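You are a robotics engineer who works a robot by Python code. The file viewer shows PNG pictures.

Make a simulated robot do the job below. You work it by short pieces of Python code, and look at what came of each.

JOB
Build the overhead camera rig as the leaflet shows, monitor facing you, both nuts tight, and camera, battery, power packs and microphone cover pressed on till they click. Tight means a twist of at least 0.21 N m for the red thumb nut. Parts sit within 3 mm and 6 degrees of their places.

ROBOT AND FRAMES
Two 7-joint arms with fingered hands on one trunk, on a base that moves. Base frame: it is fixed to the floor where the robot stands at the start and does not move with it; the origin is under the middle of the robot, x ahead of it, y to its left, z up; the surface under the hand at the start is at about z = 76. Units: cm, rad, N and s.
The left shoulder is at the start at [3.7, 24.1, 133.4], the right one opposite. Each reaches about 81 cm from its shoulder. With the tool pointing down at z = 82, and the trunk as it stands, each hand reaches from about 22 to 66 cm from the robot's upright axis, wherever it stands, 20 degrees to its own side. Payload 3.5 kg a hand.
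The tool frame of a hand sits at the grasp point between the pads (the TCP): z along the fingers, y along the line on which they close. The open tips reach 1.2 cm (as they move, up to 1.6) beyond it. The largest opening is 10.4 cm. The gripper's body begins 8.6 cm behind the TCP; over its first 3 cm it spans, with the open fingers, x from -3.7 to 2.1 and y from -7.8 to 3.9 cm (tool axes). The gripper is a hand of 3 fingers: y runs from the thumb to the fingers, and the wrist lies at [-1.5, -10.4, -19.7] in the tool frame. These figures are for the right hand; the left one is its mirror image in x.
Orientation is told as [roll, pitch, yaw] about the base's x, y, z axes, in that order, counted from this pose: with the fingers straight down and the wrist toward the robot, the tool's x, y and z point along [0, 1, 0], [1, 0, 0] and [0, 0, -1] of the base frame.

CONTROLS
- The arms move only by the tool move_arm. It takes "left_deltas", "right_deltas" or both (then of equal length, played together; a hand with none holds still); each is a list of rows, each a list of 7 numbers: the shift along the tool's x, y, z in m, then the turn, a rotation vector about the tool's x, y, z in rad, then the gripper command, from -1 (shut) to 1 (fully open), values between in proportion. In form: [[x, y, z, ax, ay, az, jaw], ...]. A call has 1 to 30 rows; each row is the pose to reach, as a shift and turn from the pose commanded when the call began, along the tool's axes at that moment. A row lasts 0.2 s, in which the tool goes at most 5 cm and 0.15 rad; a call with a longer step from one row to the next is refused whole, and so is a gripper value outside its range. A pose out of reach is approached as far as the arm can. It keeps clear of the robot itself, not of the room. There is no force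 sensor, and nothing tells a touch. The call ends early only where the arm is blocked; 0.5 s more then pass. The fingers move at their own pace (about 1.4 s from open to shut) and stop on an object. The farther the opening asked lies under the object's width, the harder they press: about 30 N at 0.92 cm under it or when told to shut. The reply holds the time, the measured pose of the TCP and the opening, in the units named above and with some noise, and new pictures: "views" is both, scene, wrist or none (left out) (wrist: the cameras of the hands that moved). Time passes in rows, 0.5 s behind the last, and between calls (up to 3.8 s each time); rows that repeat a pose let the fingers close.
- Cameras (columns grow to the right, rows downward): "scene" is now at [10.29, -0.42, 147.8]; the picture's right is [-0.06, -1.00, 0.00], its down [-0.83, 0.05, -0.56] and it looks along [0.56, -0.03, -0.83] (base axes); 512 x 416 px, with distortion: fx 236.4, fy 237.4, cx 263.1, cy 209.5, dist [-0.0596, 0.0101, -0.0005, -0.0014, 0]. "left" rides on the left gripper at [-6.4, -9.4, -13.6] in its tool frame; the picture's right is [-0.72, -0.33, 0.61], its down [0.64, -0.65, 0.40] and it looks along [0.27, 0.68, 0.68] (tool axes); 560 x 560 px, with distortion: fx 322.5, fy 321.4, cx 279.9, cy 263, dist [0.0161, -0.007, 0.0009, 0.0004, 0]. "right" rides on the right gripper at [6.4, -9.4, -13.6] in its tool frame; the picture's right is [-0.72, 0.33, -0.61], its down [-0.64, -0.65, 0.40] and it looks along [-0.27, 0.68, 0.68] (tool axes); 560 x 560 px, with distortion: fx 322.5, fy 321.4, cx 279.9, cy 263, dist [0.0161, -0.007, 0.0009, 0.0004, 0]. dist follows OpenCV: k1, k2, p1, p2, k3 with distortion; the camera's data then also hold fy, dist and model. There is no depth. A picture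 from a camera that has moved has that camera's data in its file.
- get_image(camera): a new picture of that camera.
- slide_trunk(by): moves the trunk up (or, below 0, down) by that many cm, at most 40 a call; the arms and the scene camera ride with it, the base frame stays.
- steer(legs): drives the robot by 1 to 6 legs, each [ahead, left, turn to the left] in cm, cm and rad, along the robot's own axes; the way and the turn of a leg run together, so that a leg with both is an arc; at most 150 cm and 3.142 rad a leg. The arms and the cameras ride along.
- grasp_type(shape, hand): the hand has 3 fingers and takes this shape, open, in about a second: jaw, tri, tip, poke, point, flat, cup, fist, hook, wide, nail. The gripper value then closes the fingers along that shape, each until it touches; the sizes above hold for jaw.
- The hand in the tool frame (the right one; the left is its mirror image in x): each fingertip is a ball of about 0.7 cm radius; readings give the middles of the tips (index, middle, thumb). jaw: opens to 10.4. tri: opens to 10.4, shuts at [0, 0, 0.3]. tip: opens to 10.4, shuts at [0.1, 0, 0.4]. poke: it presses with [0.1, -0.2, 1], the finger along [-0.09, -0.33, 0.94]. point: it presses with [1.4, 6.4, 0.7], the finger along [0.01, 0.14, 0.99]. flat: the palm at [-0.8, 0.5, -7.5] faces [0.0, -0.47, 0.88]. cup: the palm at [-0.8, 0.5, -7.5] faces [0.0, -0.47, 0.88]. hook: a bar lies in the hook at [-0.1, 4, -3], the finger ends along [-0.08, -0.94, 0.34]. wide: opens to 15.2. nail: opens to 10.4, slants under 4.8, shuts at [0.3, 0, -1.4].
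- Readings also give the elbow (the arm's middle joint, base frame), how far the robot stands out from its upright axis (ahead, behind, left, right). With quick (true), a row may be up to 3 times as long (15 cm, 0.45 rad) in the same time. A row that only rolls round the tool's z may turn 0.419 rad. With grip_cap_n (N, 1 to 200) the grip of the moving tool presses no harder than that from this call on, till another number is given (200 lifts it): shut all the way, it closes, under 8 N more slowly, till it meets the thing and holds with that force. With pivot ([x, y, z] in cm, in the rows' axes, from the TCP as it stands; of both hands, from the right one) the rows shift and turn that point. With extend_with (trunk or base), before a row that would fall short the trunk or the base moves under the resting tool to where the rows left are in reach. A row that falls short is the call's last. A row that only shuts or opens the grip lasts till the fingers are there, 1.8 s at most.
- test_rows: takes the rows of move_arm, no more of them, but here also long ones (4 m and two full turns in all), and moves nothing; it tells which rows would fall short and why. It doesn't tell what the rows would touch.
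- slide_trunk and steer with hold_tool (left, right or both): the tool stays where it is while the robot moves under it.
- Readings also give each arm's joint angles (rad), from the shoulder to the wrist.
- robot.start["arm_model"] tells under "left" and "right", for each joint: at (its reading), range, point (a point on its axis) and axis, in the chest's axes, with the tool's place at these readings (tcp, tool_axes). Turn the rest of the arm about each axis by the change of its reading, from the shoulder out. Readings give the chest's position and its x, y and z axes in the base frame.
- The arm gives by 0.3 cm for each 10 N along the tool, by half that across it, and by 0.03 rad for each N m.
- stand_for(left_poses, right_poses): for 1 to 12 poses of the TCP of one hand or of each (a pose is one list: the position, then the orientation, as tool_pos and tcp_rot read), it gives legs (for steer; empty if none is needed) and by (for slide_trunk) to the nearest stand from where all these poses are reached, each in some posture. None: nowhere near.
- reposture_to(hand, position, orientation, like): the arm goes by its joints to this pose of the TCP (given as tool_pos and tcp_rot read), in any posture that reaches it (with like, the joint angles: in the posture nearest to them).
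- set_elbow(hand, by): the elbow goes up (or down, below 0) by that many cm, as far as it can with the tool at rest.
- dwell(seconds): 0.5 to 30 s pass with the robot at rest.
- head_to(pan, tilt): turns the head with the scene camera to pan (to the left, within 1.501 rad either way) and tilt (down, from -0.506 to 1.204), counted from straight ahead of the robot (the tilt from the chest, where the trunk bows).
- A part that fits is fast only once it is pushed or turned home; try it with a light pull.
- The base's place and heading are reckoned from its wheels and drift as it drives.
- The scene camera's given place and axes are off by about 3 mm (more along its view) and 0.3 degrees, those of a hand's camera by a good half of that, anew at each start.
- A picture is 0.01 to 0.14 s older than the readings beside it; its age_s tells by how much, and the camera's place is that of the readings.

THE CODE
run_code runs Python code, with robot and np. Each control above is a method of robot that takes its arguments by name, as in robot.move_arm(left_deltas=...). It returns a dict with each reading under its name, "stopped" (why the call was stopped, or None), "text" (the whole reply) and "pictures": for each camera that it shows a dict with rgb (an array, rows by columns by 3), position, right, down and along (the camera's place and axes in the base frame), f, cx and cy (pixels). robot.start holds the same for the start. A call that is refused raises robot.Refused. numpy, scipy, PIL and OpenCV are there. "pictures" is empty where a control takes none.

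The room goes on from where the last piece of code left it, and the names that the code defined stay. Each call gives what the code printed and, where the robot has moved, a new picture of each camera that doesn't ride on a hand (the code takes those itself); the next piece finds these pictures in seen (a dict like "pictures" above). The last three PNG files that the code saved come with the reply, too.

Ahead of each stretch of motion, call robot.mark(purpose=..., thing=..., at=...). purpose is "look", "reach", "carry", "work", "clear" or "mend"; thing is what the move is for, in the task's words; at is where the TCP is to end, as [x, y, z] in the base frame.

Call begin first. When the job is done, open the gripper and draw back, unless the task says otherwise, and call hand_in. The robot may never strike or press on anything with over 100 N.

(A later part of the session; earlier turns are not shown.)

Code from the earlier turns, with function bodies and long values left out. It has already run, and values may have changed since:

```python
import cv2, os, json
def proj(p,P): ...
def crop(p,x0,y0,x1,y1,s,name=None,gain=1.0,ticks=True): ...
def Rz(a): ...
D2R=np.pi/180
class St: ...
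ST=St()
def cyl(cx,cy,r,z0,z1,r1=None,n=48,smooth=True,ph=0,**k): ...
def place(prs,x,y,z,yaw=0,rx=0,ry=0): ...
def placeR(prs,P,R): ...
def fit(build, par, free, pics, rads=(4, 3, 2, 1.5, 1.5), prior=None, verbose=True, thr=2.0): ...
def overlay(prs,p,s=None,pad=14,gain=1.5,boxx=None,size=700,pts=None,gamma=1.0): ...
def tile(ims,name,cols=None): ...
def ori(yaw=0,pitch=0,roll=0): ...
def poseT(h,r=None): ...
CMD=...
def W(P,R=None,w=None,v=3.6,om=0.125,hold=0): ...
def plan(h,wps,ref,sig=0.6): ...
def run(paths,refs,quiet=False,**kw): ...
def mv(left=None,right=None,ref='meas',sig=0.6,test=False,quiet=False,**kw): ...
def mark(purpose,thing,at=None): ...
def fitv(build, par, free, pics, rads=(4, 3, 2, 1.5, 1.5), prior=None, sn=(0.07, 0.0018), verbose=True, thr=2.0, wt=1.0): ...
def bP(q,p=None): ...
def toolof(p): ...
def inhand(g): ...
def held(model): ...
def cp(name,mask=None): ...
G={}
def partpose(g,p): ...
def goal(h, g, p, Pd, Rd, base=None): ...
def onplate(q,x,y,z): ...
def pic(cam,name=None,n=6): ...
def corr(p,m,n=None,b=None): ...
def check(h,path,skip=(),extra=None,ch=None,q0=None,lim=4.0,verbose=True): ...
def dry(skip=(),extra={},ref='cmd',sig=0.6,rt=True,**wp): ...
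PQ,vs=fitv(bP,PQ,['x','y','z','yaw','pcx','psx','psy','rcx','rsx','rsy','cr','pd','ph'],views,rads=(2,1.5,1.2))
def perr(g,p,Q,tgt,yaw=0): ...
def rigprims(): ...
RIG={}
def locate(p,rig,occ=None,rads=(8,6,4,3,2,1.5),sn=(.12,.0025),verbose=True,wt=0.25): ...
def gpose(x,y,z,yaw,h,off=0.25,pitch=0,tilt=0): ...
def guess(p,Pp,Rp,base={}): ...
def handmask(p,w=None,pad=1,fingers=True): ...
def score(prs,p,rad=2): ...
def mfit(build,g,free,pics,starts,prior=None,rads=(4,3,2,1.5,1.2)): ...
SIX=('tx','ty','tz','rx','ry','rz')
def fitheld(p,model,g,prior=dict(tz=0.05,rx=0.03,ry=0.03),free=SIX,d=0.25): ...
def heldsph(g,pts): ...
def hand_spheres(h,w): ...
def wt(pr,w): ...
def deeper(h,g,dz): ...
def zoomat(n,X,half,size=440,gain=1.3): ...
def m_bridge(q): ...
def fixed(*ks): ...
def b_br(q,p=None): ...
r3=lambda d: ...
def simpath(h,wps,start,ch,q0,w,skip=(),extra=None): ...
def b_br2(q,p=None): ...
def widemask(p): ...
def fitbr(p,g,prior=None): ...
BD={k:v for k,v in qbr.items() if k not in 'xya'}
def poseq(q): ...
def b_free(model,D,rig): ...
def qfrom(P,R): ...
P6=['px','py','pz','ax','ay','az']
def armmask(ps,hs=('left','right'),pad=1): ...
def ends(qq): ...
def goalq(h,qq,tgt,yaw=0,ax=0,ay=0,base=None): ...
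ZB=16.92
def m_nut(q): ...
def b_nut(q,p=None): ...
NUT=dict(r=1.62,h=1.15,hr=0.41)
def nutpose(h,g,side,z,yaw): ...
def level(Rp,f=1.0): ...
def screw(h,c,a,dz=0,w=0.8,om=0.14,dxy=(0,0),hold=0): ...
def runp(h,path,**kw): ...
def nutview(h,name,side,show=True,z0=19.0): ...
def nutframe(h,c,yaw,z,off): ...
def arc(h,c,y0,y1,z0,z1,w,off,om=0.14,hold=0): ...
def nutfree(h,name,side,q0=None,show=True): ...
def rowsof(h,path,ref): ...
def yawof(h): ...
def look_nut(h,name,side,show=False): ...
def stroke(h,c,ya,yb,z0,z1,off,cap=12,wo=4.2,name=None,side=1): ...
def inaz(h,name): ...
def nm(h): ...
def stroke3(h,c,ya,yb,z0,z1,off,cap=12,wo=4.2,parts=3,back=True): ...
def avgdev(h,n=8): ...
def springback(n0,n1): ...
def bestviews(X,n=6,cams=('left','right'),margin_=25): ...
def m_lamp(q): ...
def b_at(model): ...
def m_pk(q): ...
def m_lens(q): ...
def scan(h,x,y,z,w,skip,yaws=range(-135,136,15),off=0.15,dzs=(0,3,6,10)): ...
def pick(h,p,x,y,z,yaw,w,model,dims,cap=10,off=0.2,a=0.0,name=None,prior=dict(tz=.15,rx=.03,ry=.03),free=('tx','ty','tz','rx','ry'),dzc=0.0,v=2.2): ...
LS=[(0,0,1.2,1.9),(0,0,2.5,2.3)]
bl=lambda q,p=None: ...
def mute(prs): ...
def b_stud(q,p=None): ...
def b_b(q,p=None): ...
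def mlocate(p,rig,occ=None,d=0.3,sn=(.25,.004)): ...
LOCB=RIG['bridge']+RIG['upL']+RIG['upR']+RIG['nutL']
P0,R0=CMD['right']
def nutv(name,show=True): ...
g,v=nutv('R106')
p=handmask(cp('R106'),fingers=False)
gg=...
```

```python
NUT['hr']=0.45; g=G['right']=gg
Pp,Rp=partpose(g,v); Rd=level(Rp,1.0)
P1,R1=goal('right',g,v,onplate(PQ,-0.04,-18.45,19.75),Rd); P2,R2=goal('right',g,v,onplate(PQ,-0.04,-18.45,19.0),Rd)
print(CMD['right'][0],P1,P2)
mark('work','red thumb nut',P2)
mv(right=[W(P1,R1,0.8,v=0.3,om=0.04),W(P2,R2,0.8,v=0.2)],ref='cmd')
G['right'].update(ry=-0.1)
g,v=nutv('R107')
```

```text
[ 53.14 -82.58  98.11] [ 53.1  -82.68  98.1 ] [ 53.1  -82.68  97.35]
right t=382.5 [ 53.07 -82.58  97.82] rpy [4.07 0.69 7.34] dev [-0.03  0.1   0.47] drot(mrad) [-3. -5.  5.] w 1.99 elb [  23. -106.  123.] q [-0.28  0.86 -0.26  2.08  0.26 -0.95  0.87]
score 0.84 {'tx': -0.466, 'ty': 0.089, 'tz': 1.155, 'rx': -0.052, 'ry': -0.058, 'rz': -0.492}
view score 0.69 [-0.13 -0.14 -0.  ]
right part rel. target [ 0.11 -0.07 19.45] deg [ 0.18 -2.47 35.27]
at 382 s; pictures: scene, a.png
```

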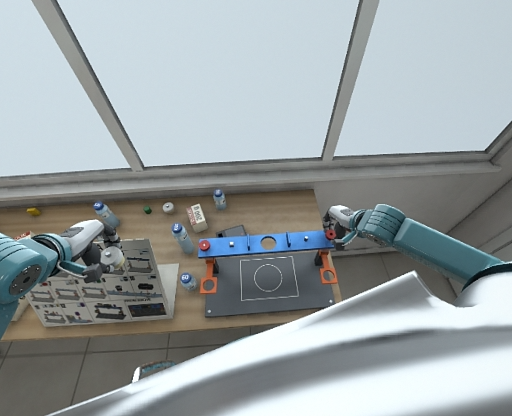

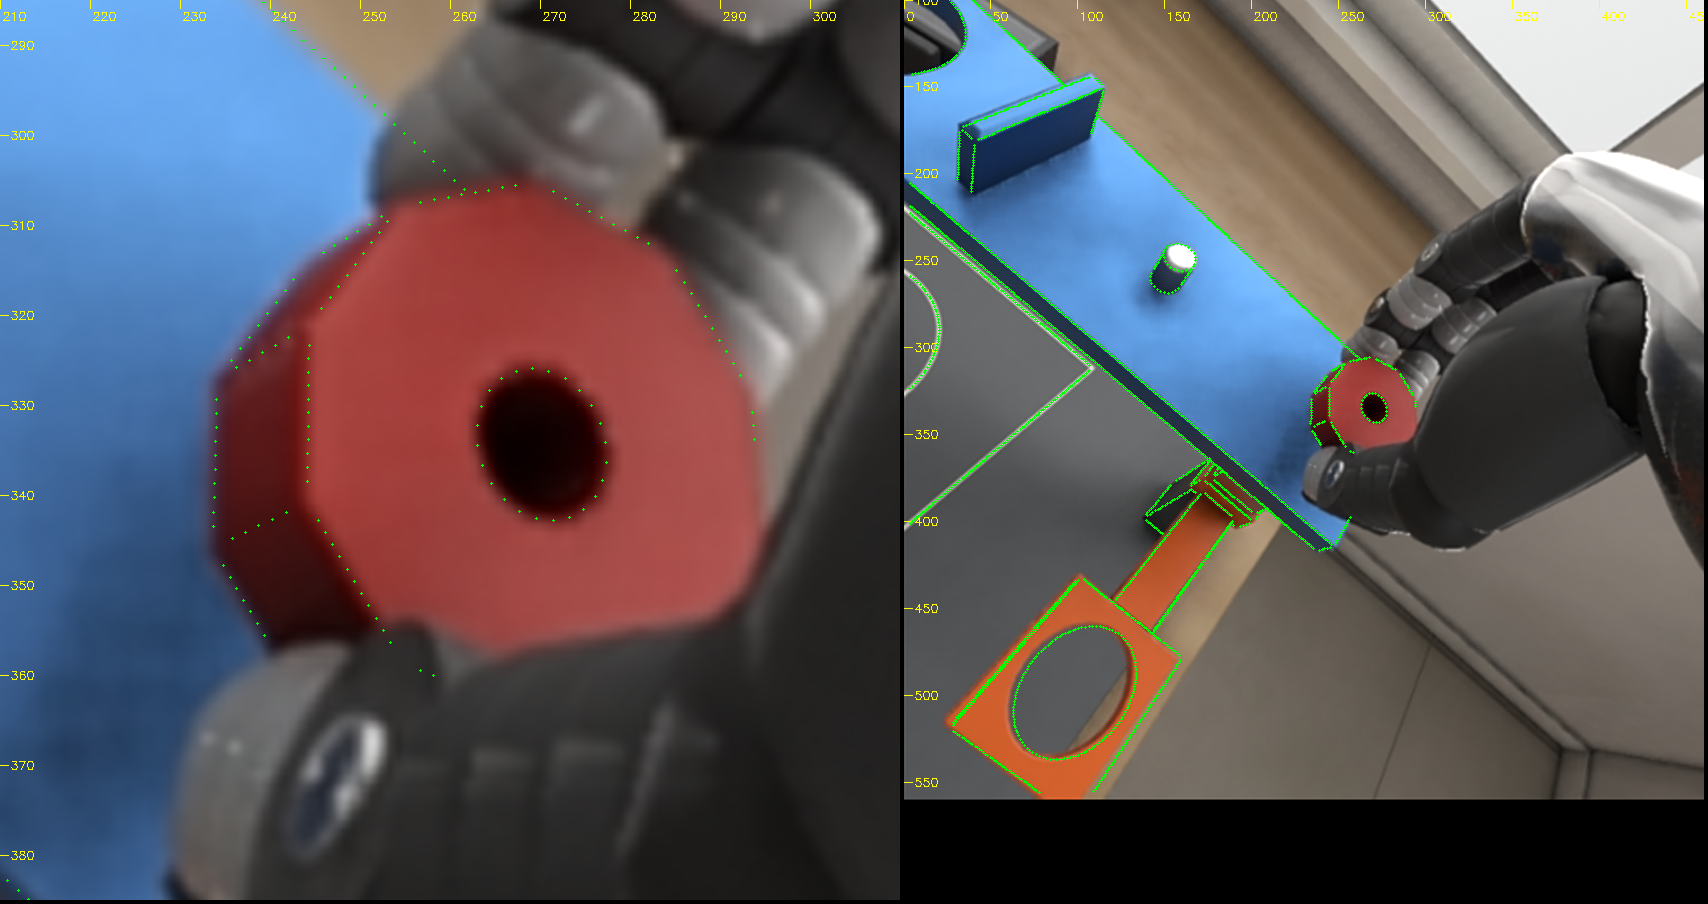

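```python
P0,R0=CMD['right']; t,M=inhand(g); cR=P0+R0@t; print(cR)
n=16; path=[]; c=np.array([cR[0],cR[1],0])
for i in range(1,n+1):
    s=i/n; a=-45*D2R*s; r=0.13*np.sin(np.pi*s)**0.7; ph=2*np.pi*2*s
    path.append((c+Rz(a)@(P0-c)+np.array([-0.08*min(1,3*s)+r*np.cos(ph),0.05*min(1,3*s)+r*np.sin(ph),0.08]),Rz(a)@R0,0.8))
runp('right',path)
g,v=nutv('R108')
```

```text
[ 53.21 -83.05  96.16]
right t=385.9 [ 53.35 -82.54  97.75] rpy [  4.3    0.63 -37.76] dev [0.04 0.11 0.32] drot(mrad) [-3. -5.  4.] w 2.03 elb [ 21. -95. 115.] q [-0.19  0.42 -0.22  2.07 -0.24 -1.51  1.31]
score 0.69 {'tx': -0.465, 'ty': 0.104, 'tz': 1.138, 'rx': -0.054, 'ry': -0.108, 'rz': -0.441}
view score 0.70 [ 0.19 -0.15  0.04]
right part rel. target [ 0.17 -0.02 19.49] deg [ -3.    -0.79 -12.25]
at 386 s; pictures: scene, a.png
```

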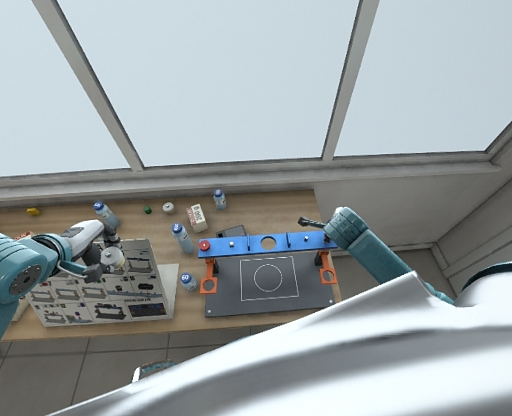

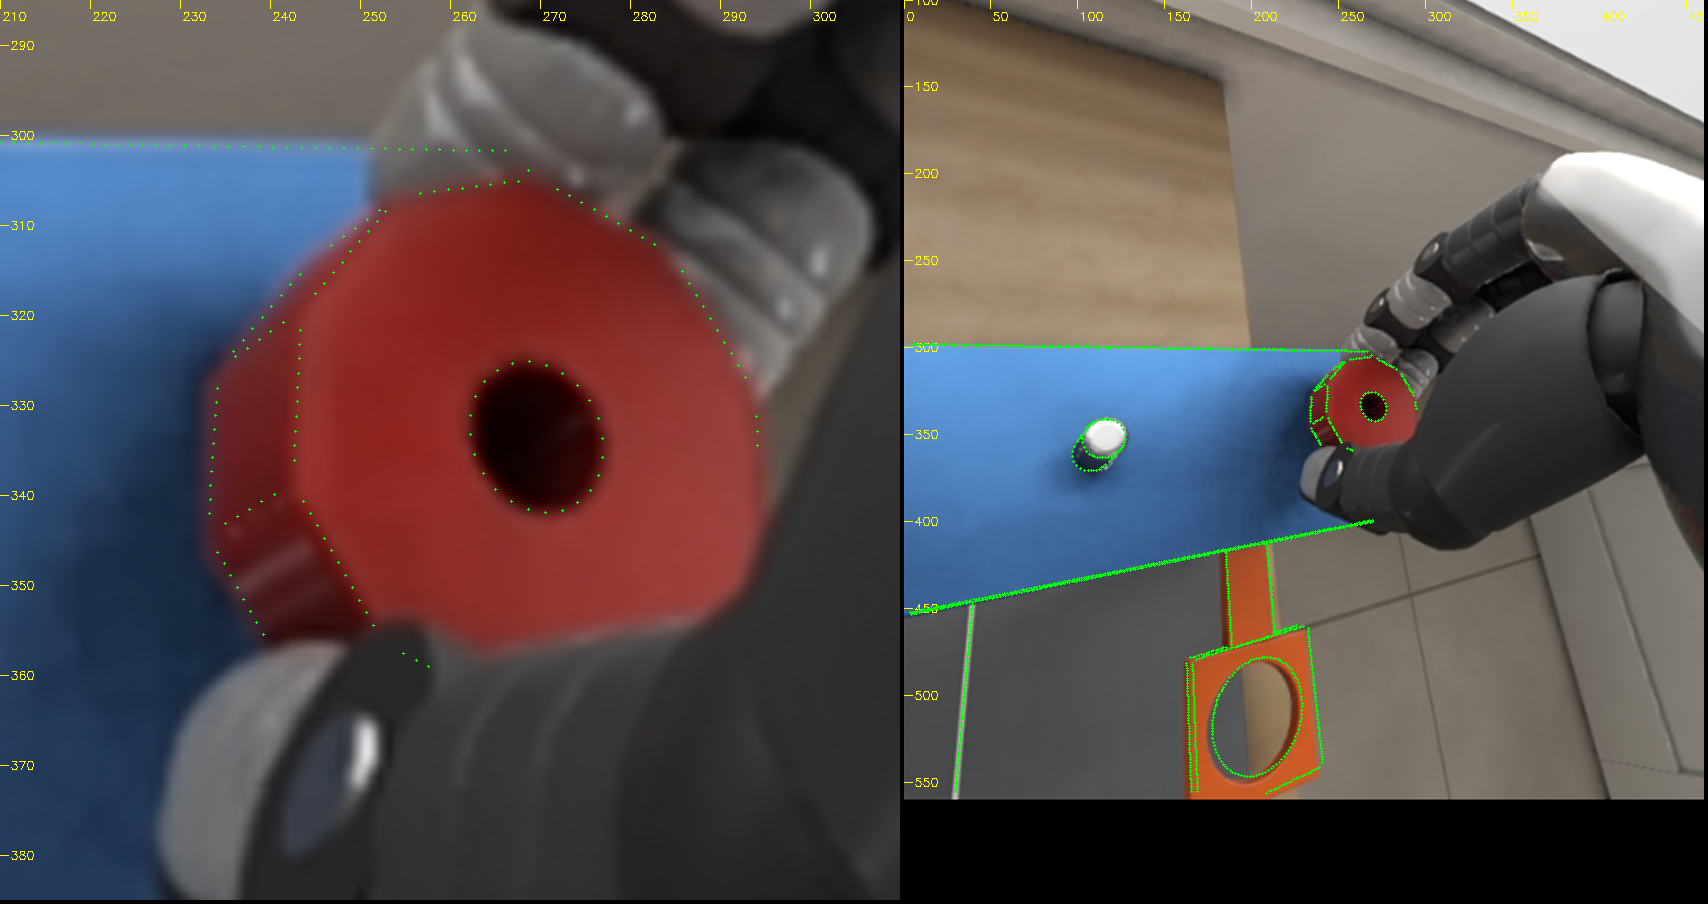

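```python
P0,R0=CMD['right']; t,M=inhand(g); cR=P0+R0@t
path=[(P0+[0,0,0.5],R0,0.8),(P0+[0,0,0.9],R0,0.8)]
c=np.array([cR[0],cR[1],0]); n=12
for i in range(1,n+1):
    a=92*D2R*i/n; path.append((c+Rz(a)@(P0-c)+np.array([-0.05,0.0,0.9]),Rz(a)@R0,0.8))
Pl,Rl=gpose(*onplate(PQ,-8.5,18.5,0)[:2],98.5,-88*D2R,'left',off=0.1)
wl=[W(Pl+[-1,3,6],ori(-50*D2R),0.8),W(Pl,Rl,0.8)]
EX={'left':heldsph(G['left'],LS)}
dry(left=wl,extra=EX); dry(left=wl+[W(Pl-[0,0,10.5],Rl,0.8)],extra=EX,skip=('armL',))
```

```text
left n 15 end [ 44.48 -46.02  98.5 ] rpy [  0.   0. -88.] ikerr 0.01 q [ 0.62  0.45 -1.02  1.56  1.28 -1.2  -1.05] elb [ 22. -21. 121.] | rbridge 3.9(held@14)
arm-arm 20.6
every row is in reach
left n 18 end [ 44.48 -46.02  88.  ] rpy [  0.   0. -88.] ikerr 0.01 q [ 0.55  0.31 -1.04  1.15  1.31 -1.03 -1.36] elb [ 22. -26. 118.] | postL 2.1(held@16), rbridge 2.7(knuckle@17), nutL 3.3(back@17)
arm-arm 20.9
every row is in reach
at 386 s; pictures: scene
```

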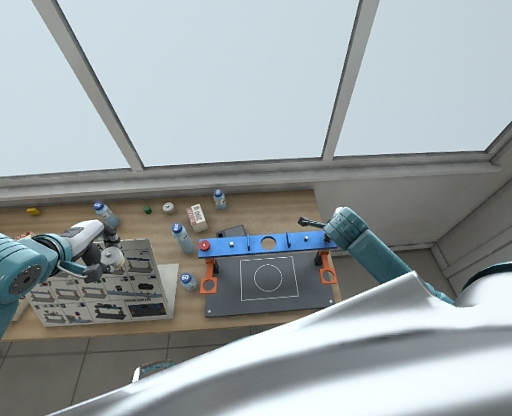

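```python
path=[(P0+[0,0,0.5],R0,0.8),(P0+[0,0,0.9],R0,0.8)]; n=10
for i in range(1,n+1):
    a=78*D2R*i/n; path.append((c+Rz(a)@(P0-c)+np.array([-0.05,0.0,0.9]),Rz(a)@R0,0.8))
Pl,Rl=gpose(*onplate(PQ,-8.5,18.5,0)[:2],95,-88*D2R,'left',off=0.1)
wl=[W(Pl+[-1,3,9],ori(-55*D2R),0.8),W(Pl,Rl,0.8)]
pl_=plan('left',wl,CMD['left']); path+= [path[-1]]*max(0,len(pl_)-len(path)); pl_+=[pl_[-1]]*max(0,len(path)-len(pl_))
check('left',pl_,extra=EX['left'])
mark('mend','red thumb nut',path[-1][0])
run({'left':pl_,'right':path},{'left':CMD['left'],'right':CMD['right']})
g,v=nutv('R109')
pl=pic('left','L109'); ps=pic('scene','S109')
X=onplate(PQ,0,-18.5,19.5)
tile([zoomat('L109',X,4,900,1.5),zoomat('R109',X,3,900,1.1)],'b.png')
```

```text
left n 15 end [ 44.48 -46.02  95.  ] rpy [  0.   0. -88.] ikerr 0.01 q [ 0.59  0.41 -1.03  1.45  1.28 -1.14 -1.14] elb [ 21. -23. 120.] | rbridge 3.2(held@14)
left t=389.3 [ 44.56 -45.98  94.95] rpy [ -0.17  -0.17 -88.12] dev [ 0.08  0.04 -0.05] drot(mrad) [-3.  3. -2.] w 3.72 elb [ 21. -22. 120.] q [ 0.59  0.41 -1.02  1.45  1.28 -1.15 -1.14]
right t=389.3 [ 52.77 -82.74  98.32] rpy [ 4.01  0.86 39.99] dev [-0.01  0.03 -0.01] drot(mrad) [-2. -4. -0.] w 2.0 elb [  29. -109.  130.] q [-0.1   1.18 -0.51  1.96  0.85 -0.56  0.24]
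score 0.84 {'tx': -0.423, 'ty': 0.044, 'tz': 1.127, 'rx': -0.038, 'ry': -0.066, 'rz': -0.477}
view score 0.96 [-0.14 -0.13 -0.02]
right part rel. target [-0.1 -0.1 20. ] deg [ 0.23 -1.35 67.37]
at 389 s; pictures: scene, a.png, b.png
```

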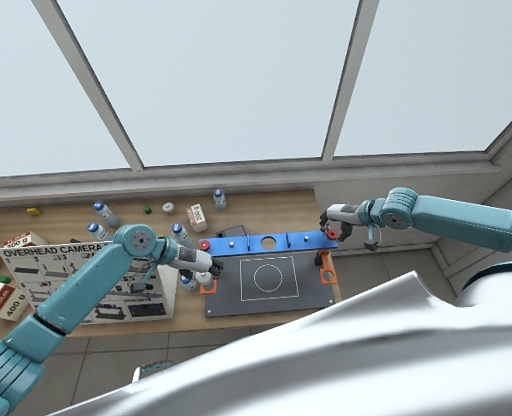

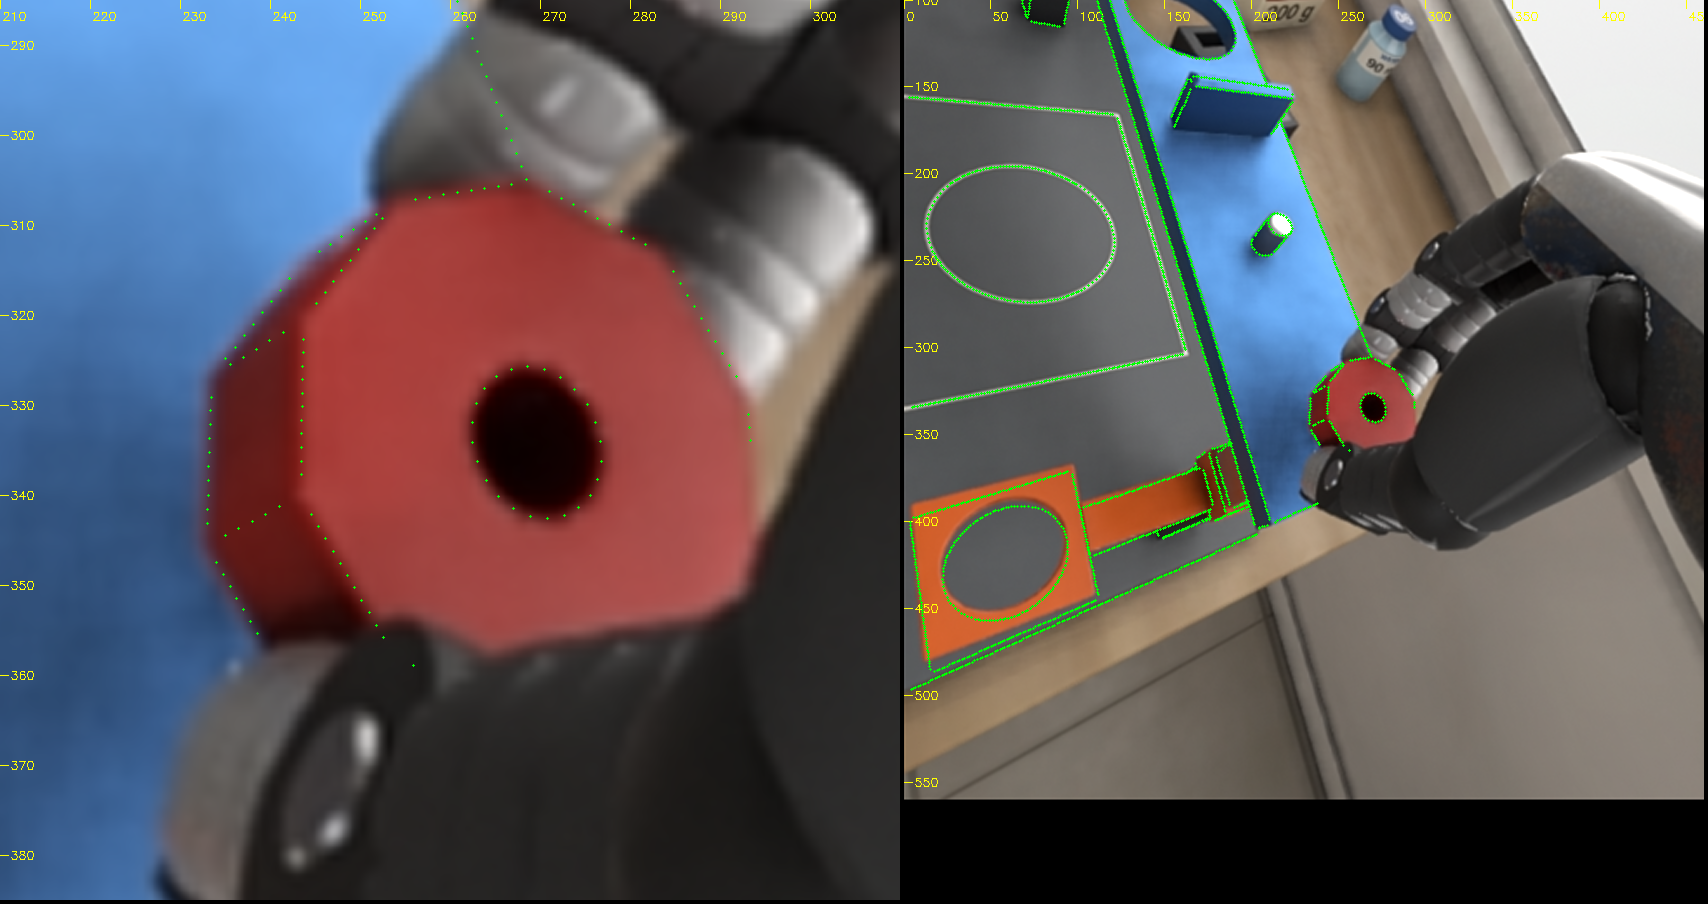

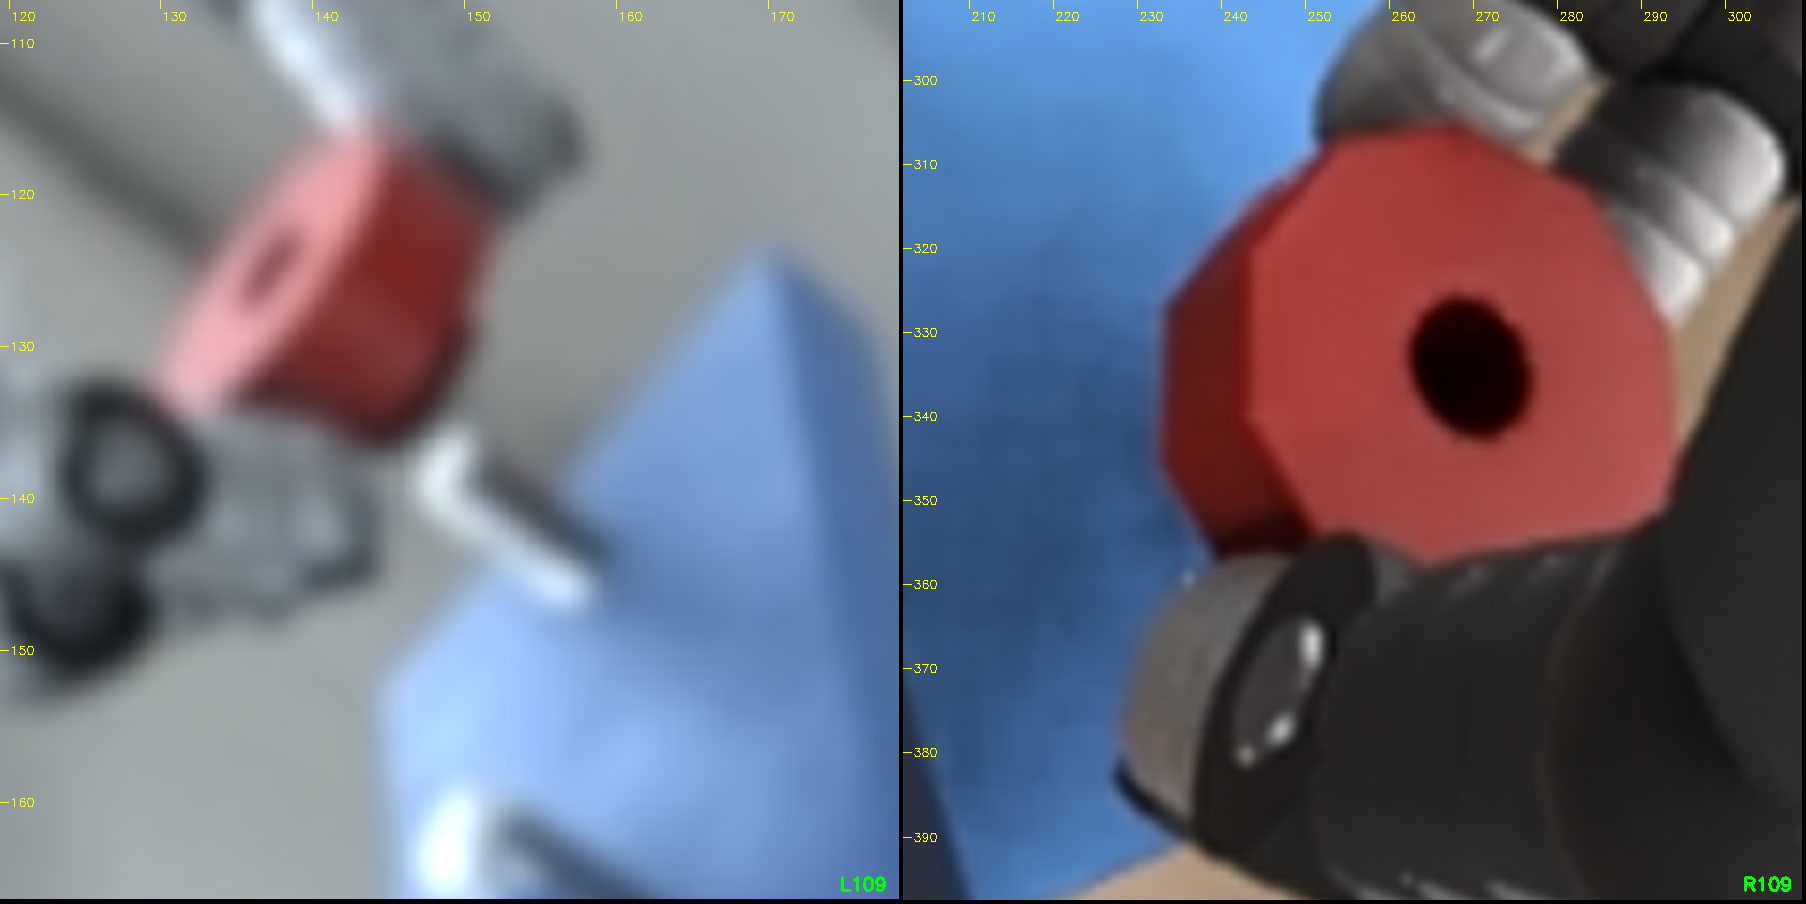

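```python
def fingerocc(h):
    P,R=poseT(h); return [(P+R@s[:3],s[3]) for s in hand_spheres(h,ST.r[h+'_width']+0.55)]
def maskspheres(p,sph,pad=0.5,front=None):
    m=p['mask'].copy() if p.get('mask') is not None else np.zeros(p['rgb'].shape[:2],np.uint8)
    for c,r in sph:
        z=(c-p['position'])@p['along']
        if z>3 and (front is None or np.linalg.norm(c-p['position'])<np.linalg.norm(front-p['position'])+0.5):
            u,v=proj(p,c); cv2.circle(m,(int(round(u)),int(round(v))),int(r*p['f']/z+pad),1,-1)
    p['mask']=m; return p
def studprims(q): return placeR([cyl(0,0,0.39,0,1.33,n=32,use='bv'),cyl(0,0,0.39,1.33,1.42,0.3,n=32,use='t')],onplate(PQ,q['sx'],q['sy'],ZB+BD['t']),np.eye(3))
STAT=lambda: RIG['bridge']+RIG['upL']+RIG['upR'][:1]+RIG['nutL']+RIG['postR']+bP(PQ)
def b_ns(q,p=None): return STAT()+[wt(x,3) for x in studprims(q)+placeR(m_nut(NUT),*poseq(q))]
def three(nr,nl,ns,g,v,show=True):
    q0=dict(qfrom(*partpose(g,v)),sx=-0.04,sy=-18.45); Xn=poseq(q0)[0]; sph=fingerocc('right')
    vl=mlocate(maskspheres(handmask(cp(nl)),sph,front=Xn),STAT(),held(m_lamp)(G['left'],cp(nl)))
    vs_=mlocate(maskspheres(armmask(cp(ns),hs=('left',)),sph,front=Xn),STAT())
    qq,vs=fitv(b_ns,q0,P6+['sx','sy'],[v,vl,vs_],rads=(2.5,2,1.5,1.2),sn=(.1,.002),wt=.3,prior=dict(ax=.05,ay=.05,sx=.1,sy=.1))
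    print('nut - stud',qq['px']-qq['sx'],qq['py']-qq['sy'],'z',qq['pz'])
    if show:
        ims=[]
        for w_,half in zip(vs,(3,3.5,4)):
            u,v_=proj(w_,Xn); r=half*w_['f']/((Xn-w_['position'])@w_['along']); ims.append(overlay(b_ns(qq),w_,boxx=(int(u-r),int(v_-r),int(u+r),int(v_+r)),size=640,gain=1.2))
        tile(ims,'b.png')
    return qq,vs
qq,vs=three('R109','L109','S109',g,v)
```

```text
view score 0.56 [-0.08 -0.01 -0.01]
view score 0.88 [-0.06  0.15 -0.02]
fit: px=-0.163(0.025), py=-18.564(0.021), pz=20.027(0.030), ax=0.020(0.012), ay=-0.014(0.007), az=1.178(0.021), sx=0.015(0.044), sy=-18.416(0.081) | rms 0.07 n 3571
    R109 [ 0.01  0.02 -0.  ] [ 0.4 -0.   0.3]
    L109 [ 0.01 -0.    0.01] [ 0.  -0.4  0.2]
    S109 [-0.02  0.02  0.04] [ 0.1 -0.1 -0.2]
nut - stud -0.17805727831985224 -0.1483996240823835 z 20.026903870614454
at 389 s; pictures: b.png
```

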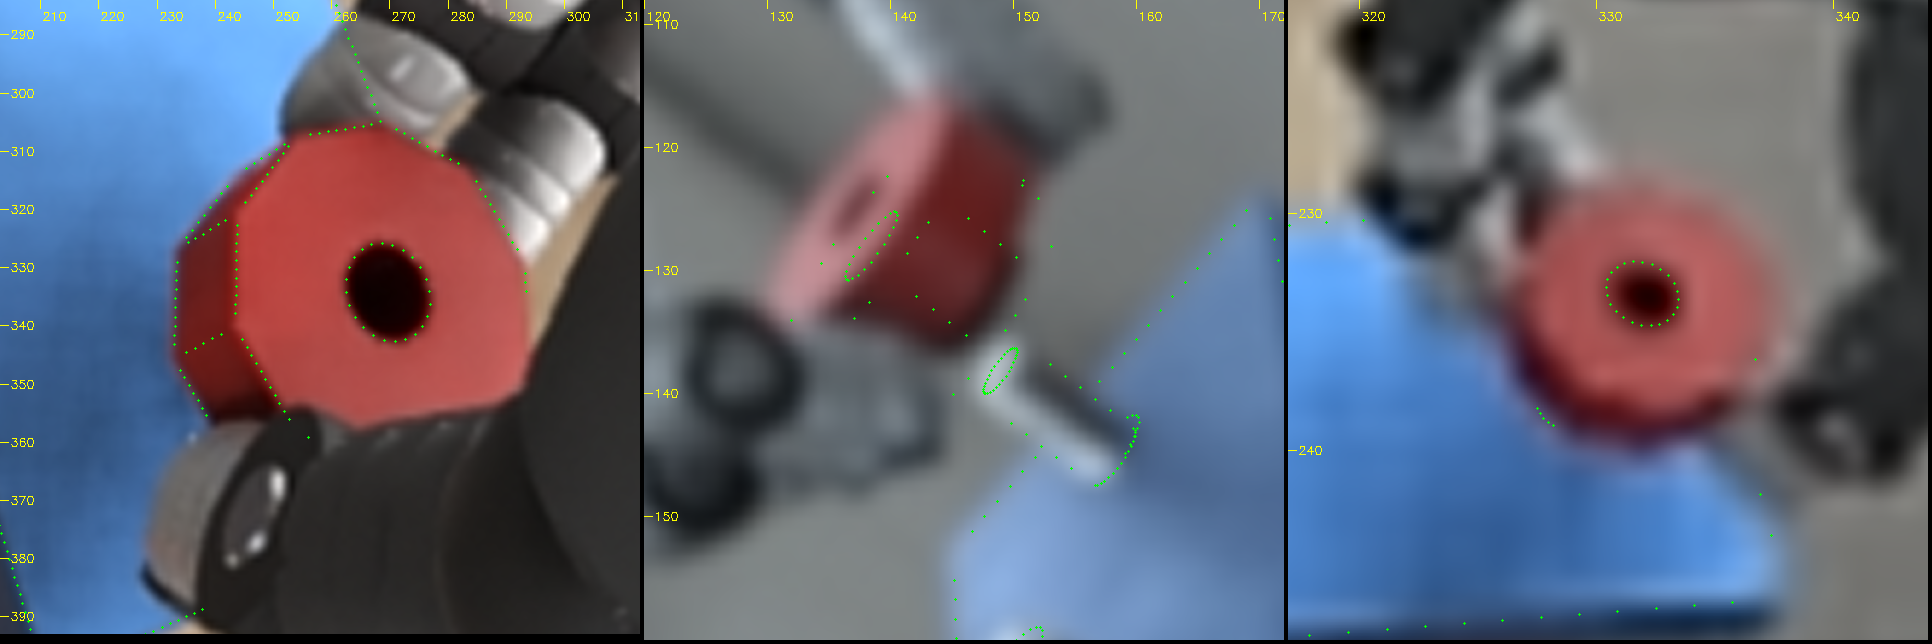

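```python
def b_ns2(q,p=None): return STAT()+[wt(x,3) for x in studprims(q)+placeR(m_nut(q),*poseq(q))]
q0=dict(qq,**NUT); q0.update(px=qq['px']-0.25,pz=qq['pz']+0.29,r=1.59)
q2,vs2=fitv(b_ns2,q0,P6+['sx','sy','r','h'],vs,rads=(2.5,2,1.5,1.2),sn=(.05,.001),wt=.3,prior=dict(ax=.05,ay=.05,sx=.1,sy=.1))
print('nut - stud',q2['px']-q2['sx'],q2['py']-q2['sy'],'z',q2['pz'])
Xn=poseq(q2)[0]; ims=[]
for w_,half in zip(vs2,(3,3.2,4)):
    u,v_=proj(w_,Xn); r=half*w_['f']/((Xn-w_['position'])@w_['along']); w2=dict(w_); w2['mask']=None; ims.append(overlay(b_ns2(q2),w2,boxx=(int(u-r),int(v_-r),int(u+r),int(v_+r)),size=640,gain=1.2))
tile(ims,'b.png')
```

```text
fit: px=-0.403(0.023), py=-18.626(0.021), pz=20.389(0.036), ax=-0.007(0.012), ay=-0.002(0.011), az=1.158(0.020), sx=0.018(0.042), sy=-18.399(0.076), r=1.602(0.013), h=1.103(0.026) | rms 0.07 n 3590
    R109 [ 0. -0. -0.] [-0.   0.  -0.1]
    L109 [0.   0.   0.01] [-0.1  0.1  0.1]
    S109 [ 0.01  0.   -0.01] [0.1 0.3 0. ]
nut - stud -0.42043756452836206 -0.2263008854542683 z 20.38948855226265
at 389 s; pictures: b.png
```

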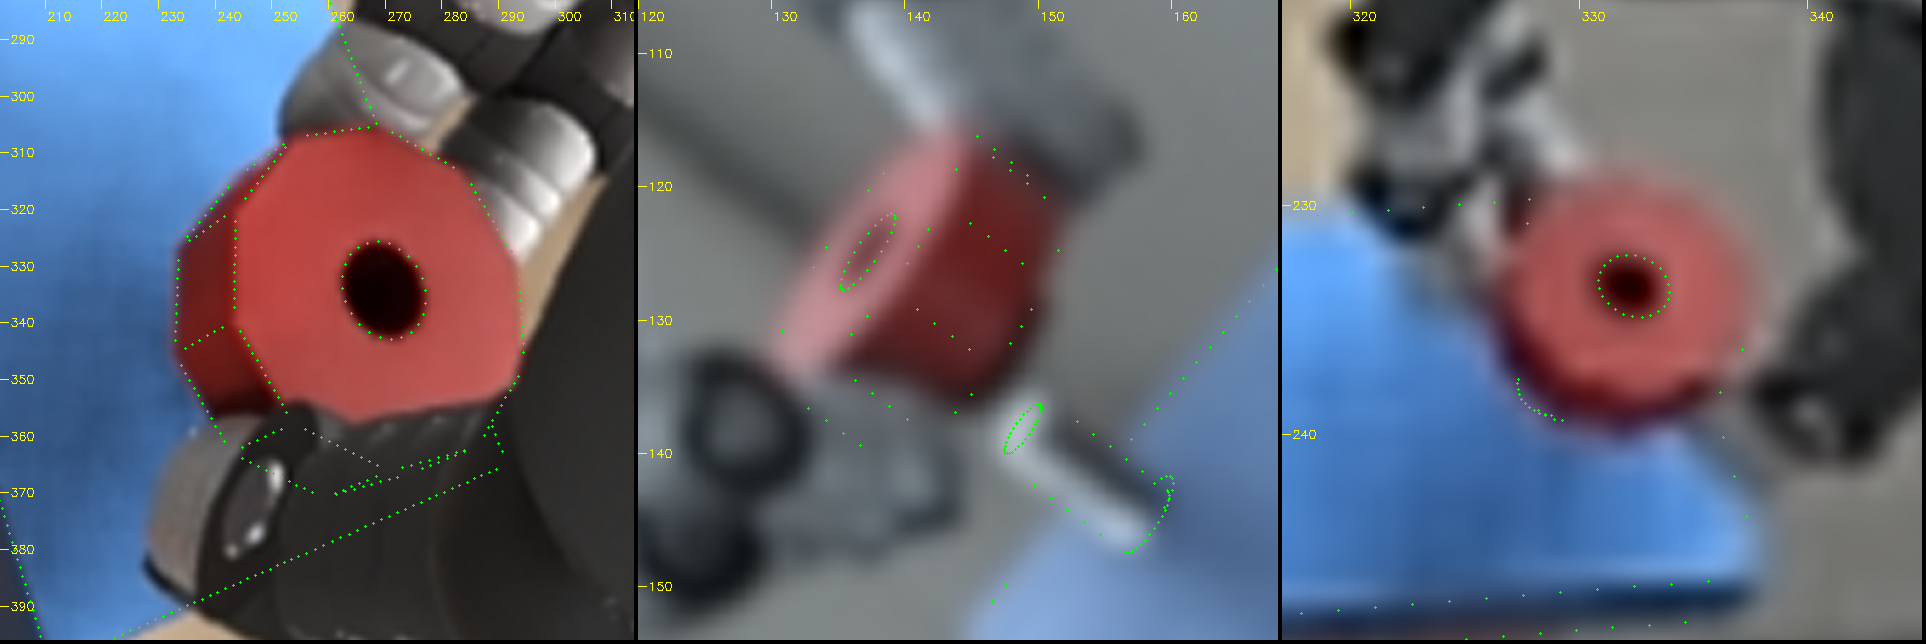

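```python
NUT.update(r=1.60,h=1.12)
vR=vs2[0]; gt=guess(vR,*poseq(q2),NUT); print(r3(gt)); G['right']=gt
P0,R0=CMD['right']; d=np.array([0.40,0.16,0])
mark('work','red thumb nut',P0+d-[0,0,1.6])
mv(right=[W(P0+d-[0,0,0.25],R0,0.8,v=0.35),W(P0+d-[0,0,1.1],R0,0.8,v=0.2)],ref='cmd')
g,v=nutv('R110'); pic('left','L110'); pic('scene','S110')
qq,vs=three('R110','L110','S110',g,v)
```

```text
{'r': 1.6, 'h': 1.12, 'hr': 0.45, 'tx': -0.275, 'ty': -0.206, 'tz': 0.747, 'rx': -0.012, 'ry': -0.075, 'rz': -0.459}
right t=390.9 [ 53.2  -82.55  97.25] rpy [ 4.01  0.86 39.99] dev [0.01 0.06 0.02] drot(mrad) [-2. -4. -0.] w 2.0 elb [  29. -108.  129.] q [-0.07  1.15 -0.54  1.91  0.86 -0.56  0.2 ]
score 0.80 {'tx': -0.241, 'ty': -0.205, 'tz': 0.762, 'rx': -0.014, 'ry': -0.082, 'rz': -0.44}
view score 0.97 [-0.14 -0.16  0.13]
right part rel. target [ 0.03  0.01 19.34] deg [-0.78 -0.04 65.24]
view score 0.56 [-0.06 -0.05 -0.05]
view score 0.88 [-0.04  0.15 -0.04]
fit: px=-0.009(0.023), py=-18.447(0.018), pz=19.338(0.026), ax=-0.019(0.011), ay=-0.008(0.007), az=1.137(0.021), sx=-0.002(0.054), sy=-18.422(0.086) | rms 0.07 n 3527
    R110 [ 0.    0.01 -0.01] [0.1 0.  0. ]
    L110 [0.01 0.   0.02] [ 0.  -0.1  0.3]
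    S110 [ 0.    0.   -0.02] [ 0.1  0.2 -0. ]
nut - stud -0.00702650752975654 -0.02503984057620201 z 19.337508997324584
at 391 s; pictures: scene, a.png, b.png
```

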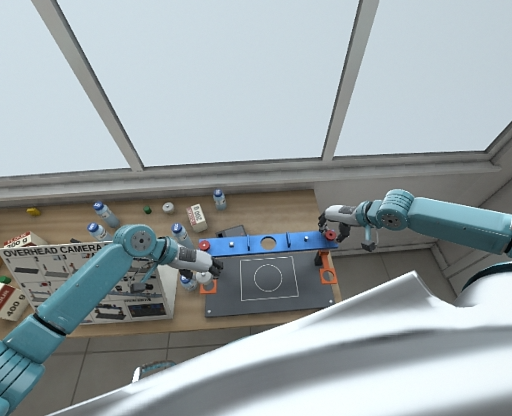

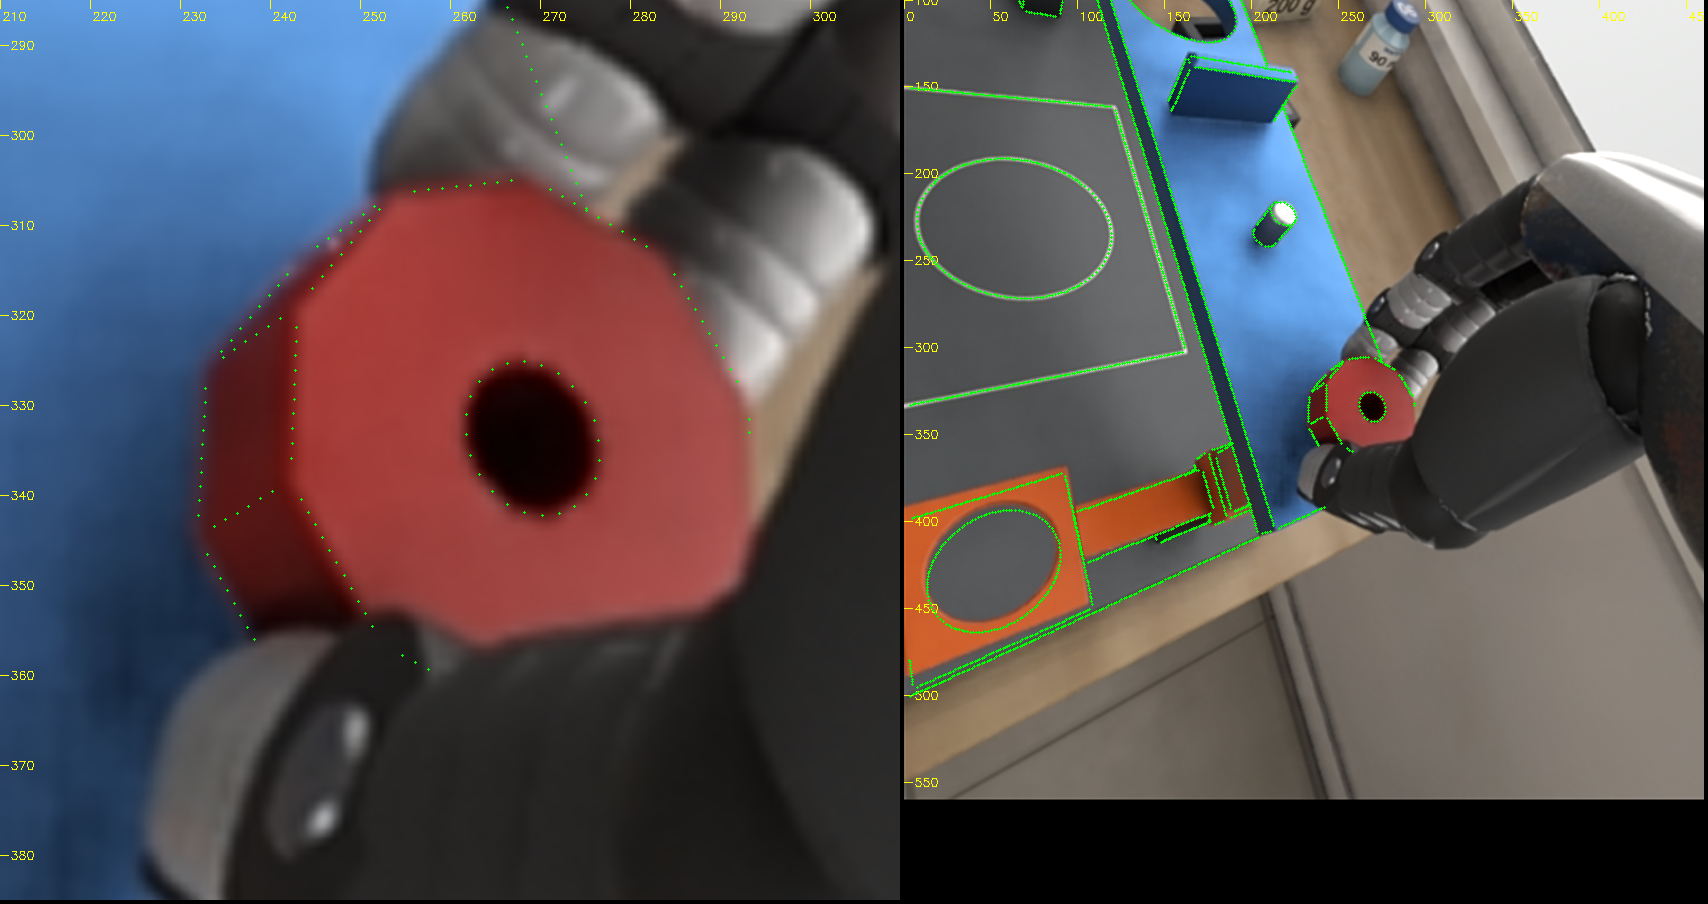

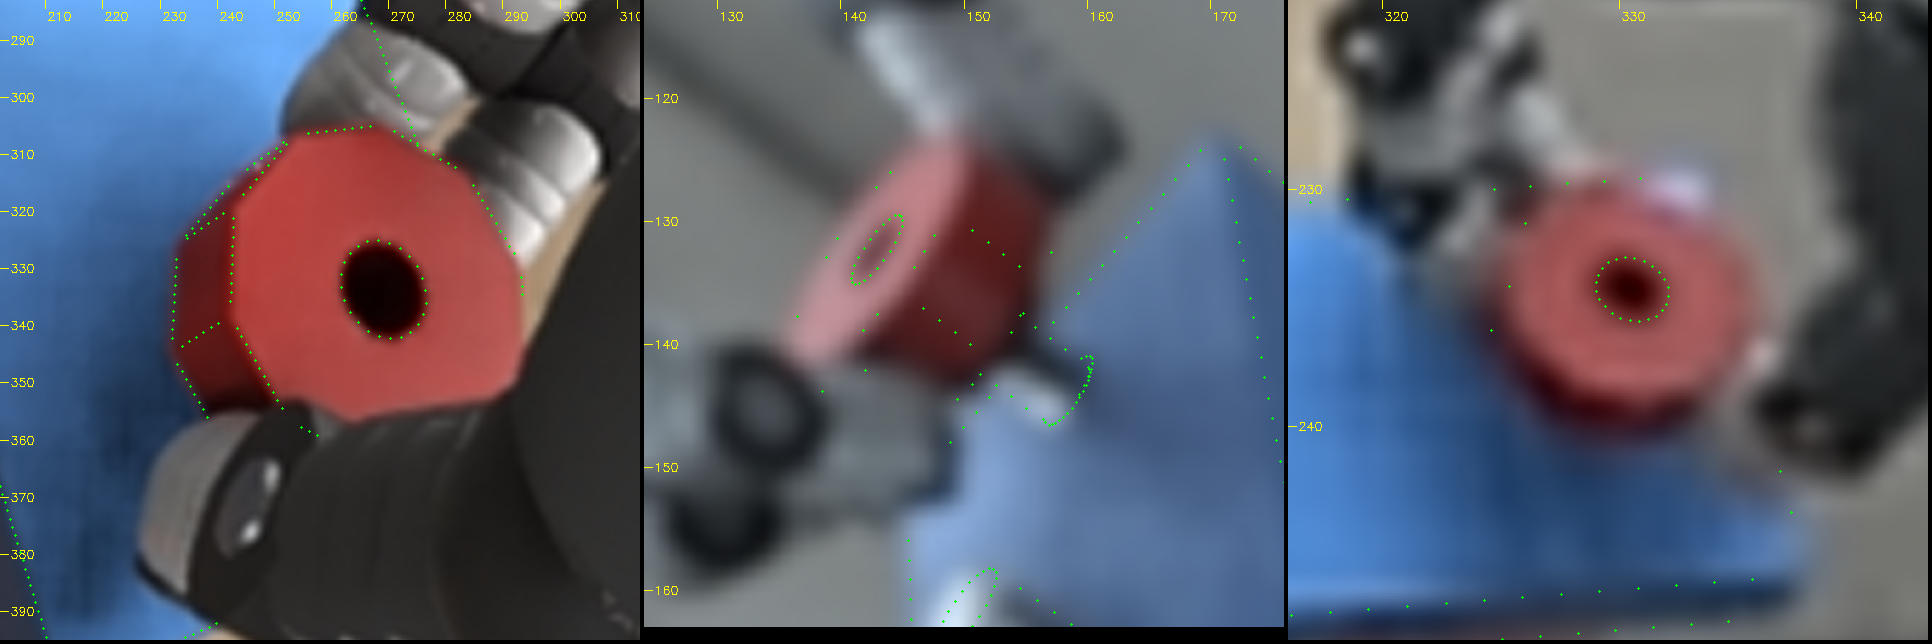

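```python
cm={'R101':(182,52.97,-83.39,98.81),'R103':(112,52.79,-83.07,97.41),'R104':(52,52.63,-82.77,97.46),'R106':(7,53.13,-82.58,98.11),'R108':(-38,53.31,-82.65,97.43),'R109':(40,52.78,-82.77,98.33),'R110':(40,53.19,-82.61,97.23)}
KE=[]
for n,c_ in cm.items():
    vv=mlocate(handmask(cp(n)),STAT(),held(m_nut)(g,cp(n))); e=toolof(vv)[0]-np.array(c_[1:]); KE.append(np.r_[c_[0],e]); print(n,c_[0],e)
P0,R0=CMD['right']; t,M=inhand(g); cR=P0+R0@t; print(cR)
path=[(P0-[0,0,z],R0,0.8) for z in(0.25,0.5,0.72)]
c=np.array([cR[0],cR[1],0]); n=14
for i in range(1,n+1):
    a=-110*D2R*i/n; path.append((c+Rz(a)@(P0-c)+np.array([-0.1*i/n,0.0,-0.72-0.03*i/n]),Rz(a)@R0,0.8))
check('right',path,skip=('upR',))
runp('right',path,grip_cap_n=12)
pic('left','L111'); pic('right','R111')
tile([zoomat('L111',onplate(PQ,0,-18.5,19),4,700,1.5),crop(cp('R111'),180,270,320,410,5)],'b.png')
```

```text
view score 0.73 [-0.04 -0.44 -0.08]
R101 182 [-0.17 -0.17 -0.05]
view score 0.69 [-0.06 -0.27 -0.04]
R103 112 [-0.04 -0.17  0.41]
view score 0.92 [-0.15 -0.16  0.09]
R104 52 [-0.12 -0.06  0.3 ]
view score 0.81 [-0.03 -0.14 -0.08]
R106 7 [-0.18  0.    0.01]
view score 0.70 [ 0.19 -0.15  0.04]
R108 -38 [-0.03 -0.01  0.39]
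view score 0.97 [-0.14 -0.13 -0.02]
R109 40 [-0.18 -0.07 -0.02]
view score 0.97 [-0.14 -0.16  0.13]
R110 40 [-0.18 -0.08  0.04]
[ 53.14 -82.89  96.45]
right n 17 end [ 53.29 -83.03  96.48] rpy [  4.3   1.  -70. ] ikerr 0.00 q [-0.06  0.14 -0.15  1.89 -0.52 -1.75  1.57] elb [ 22. -86. 113.] | rbridge -0.1(finger@16)
right t=394.7 [ 53.37 -83.01  96.82] rpy [  4.3   0.8 -69.5] dev [0.08 0.02 0.34] drot(mrad) [-3. -1.  8.] w 2.16 elb [ 23. -88. 113.] q [-0.05  0.19 -0.19  1.91 -0.47 -1.78  1.61]
at 395 s; pictures: scene, b.png
```

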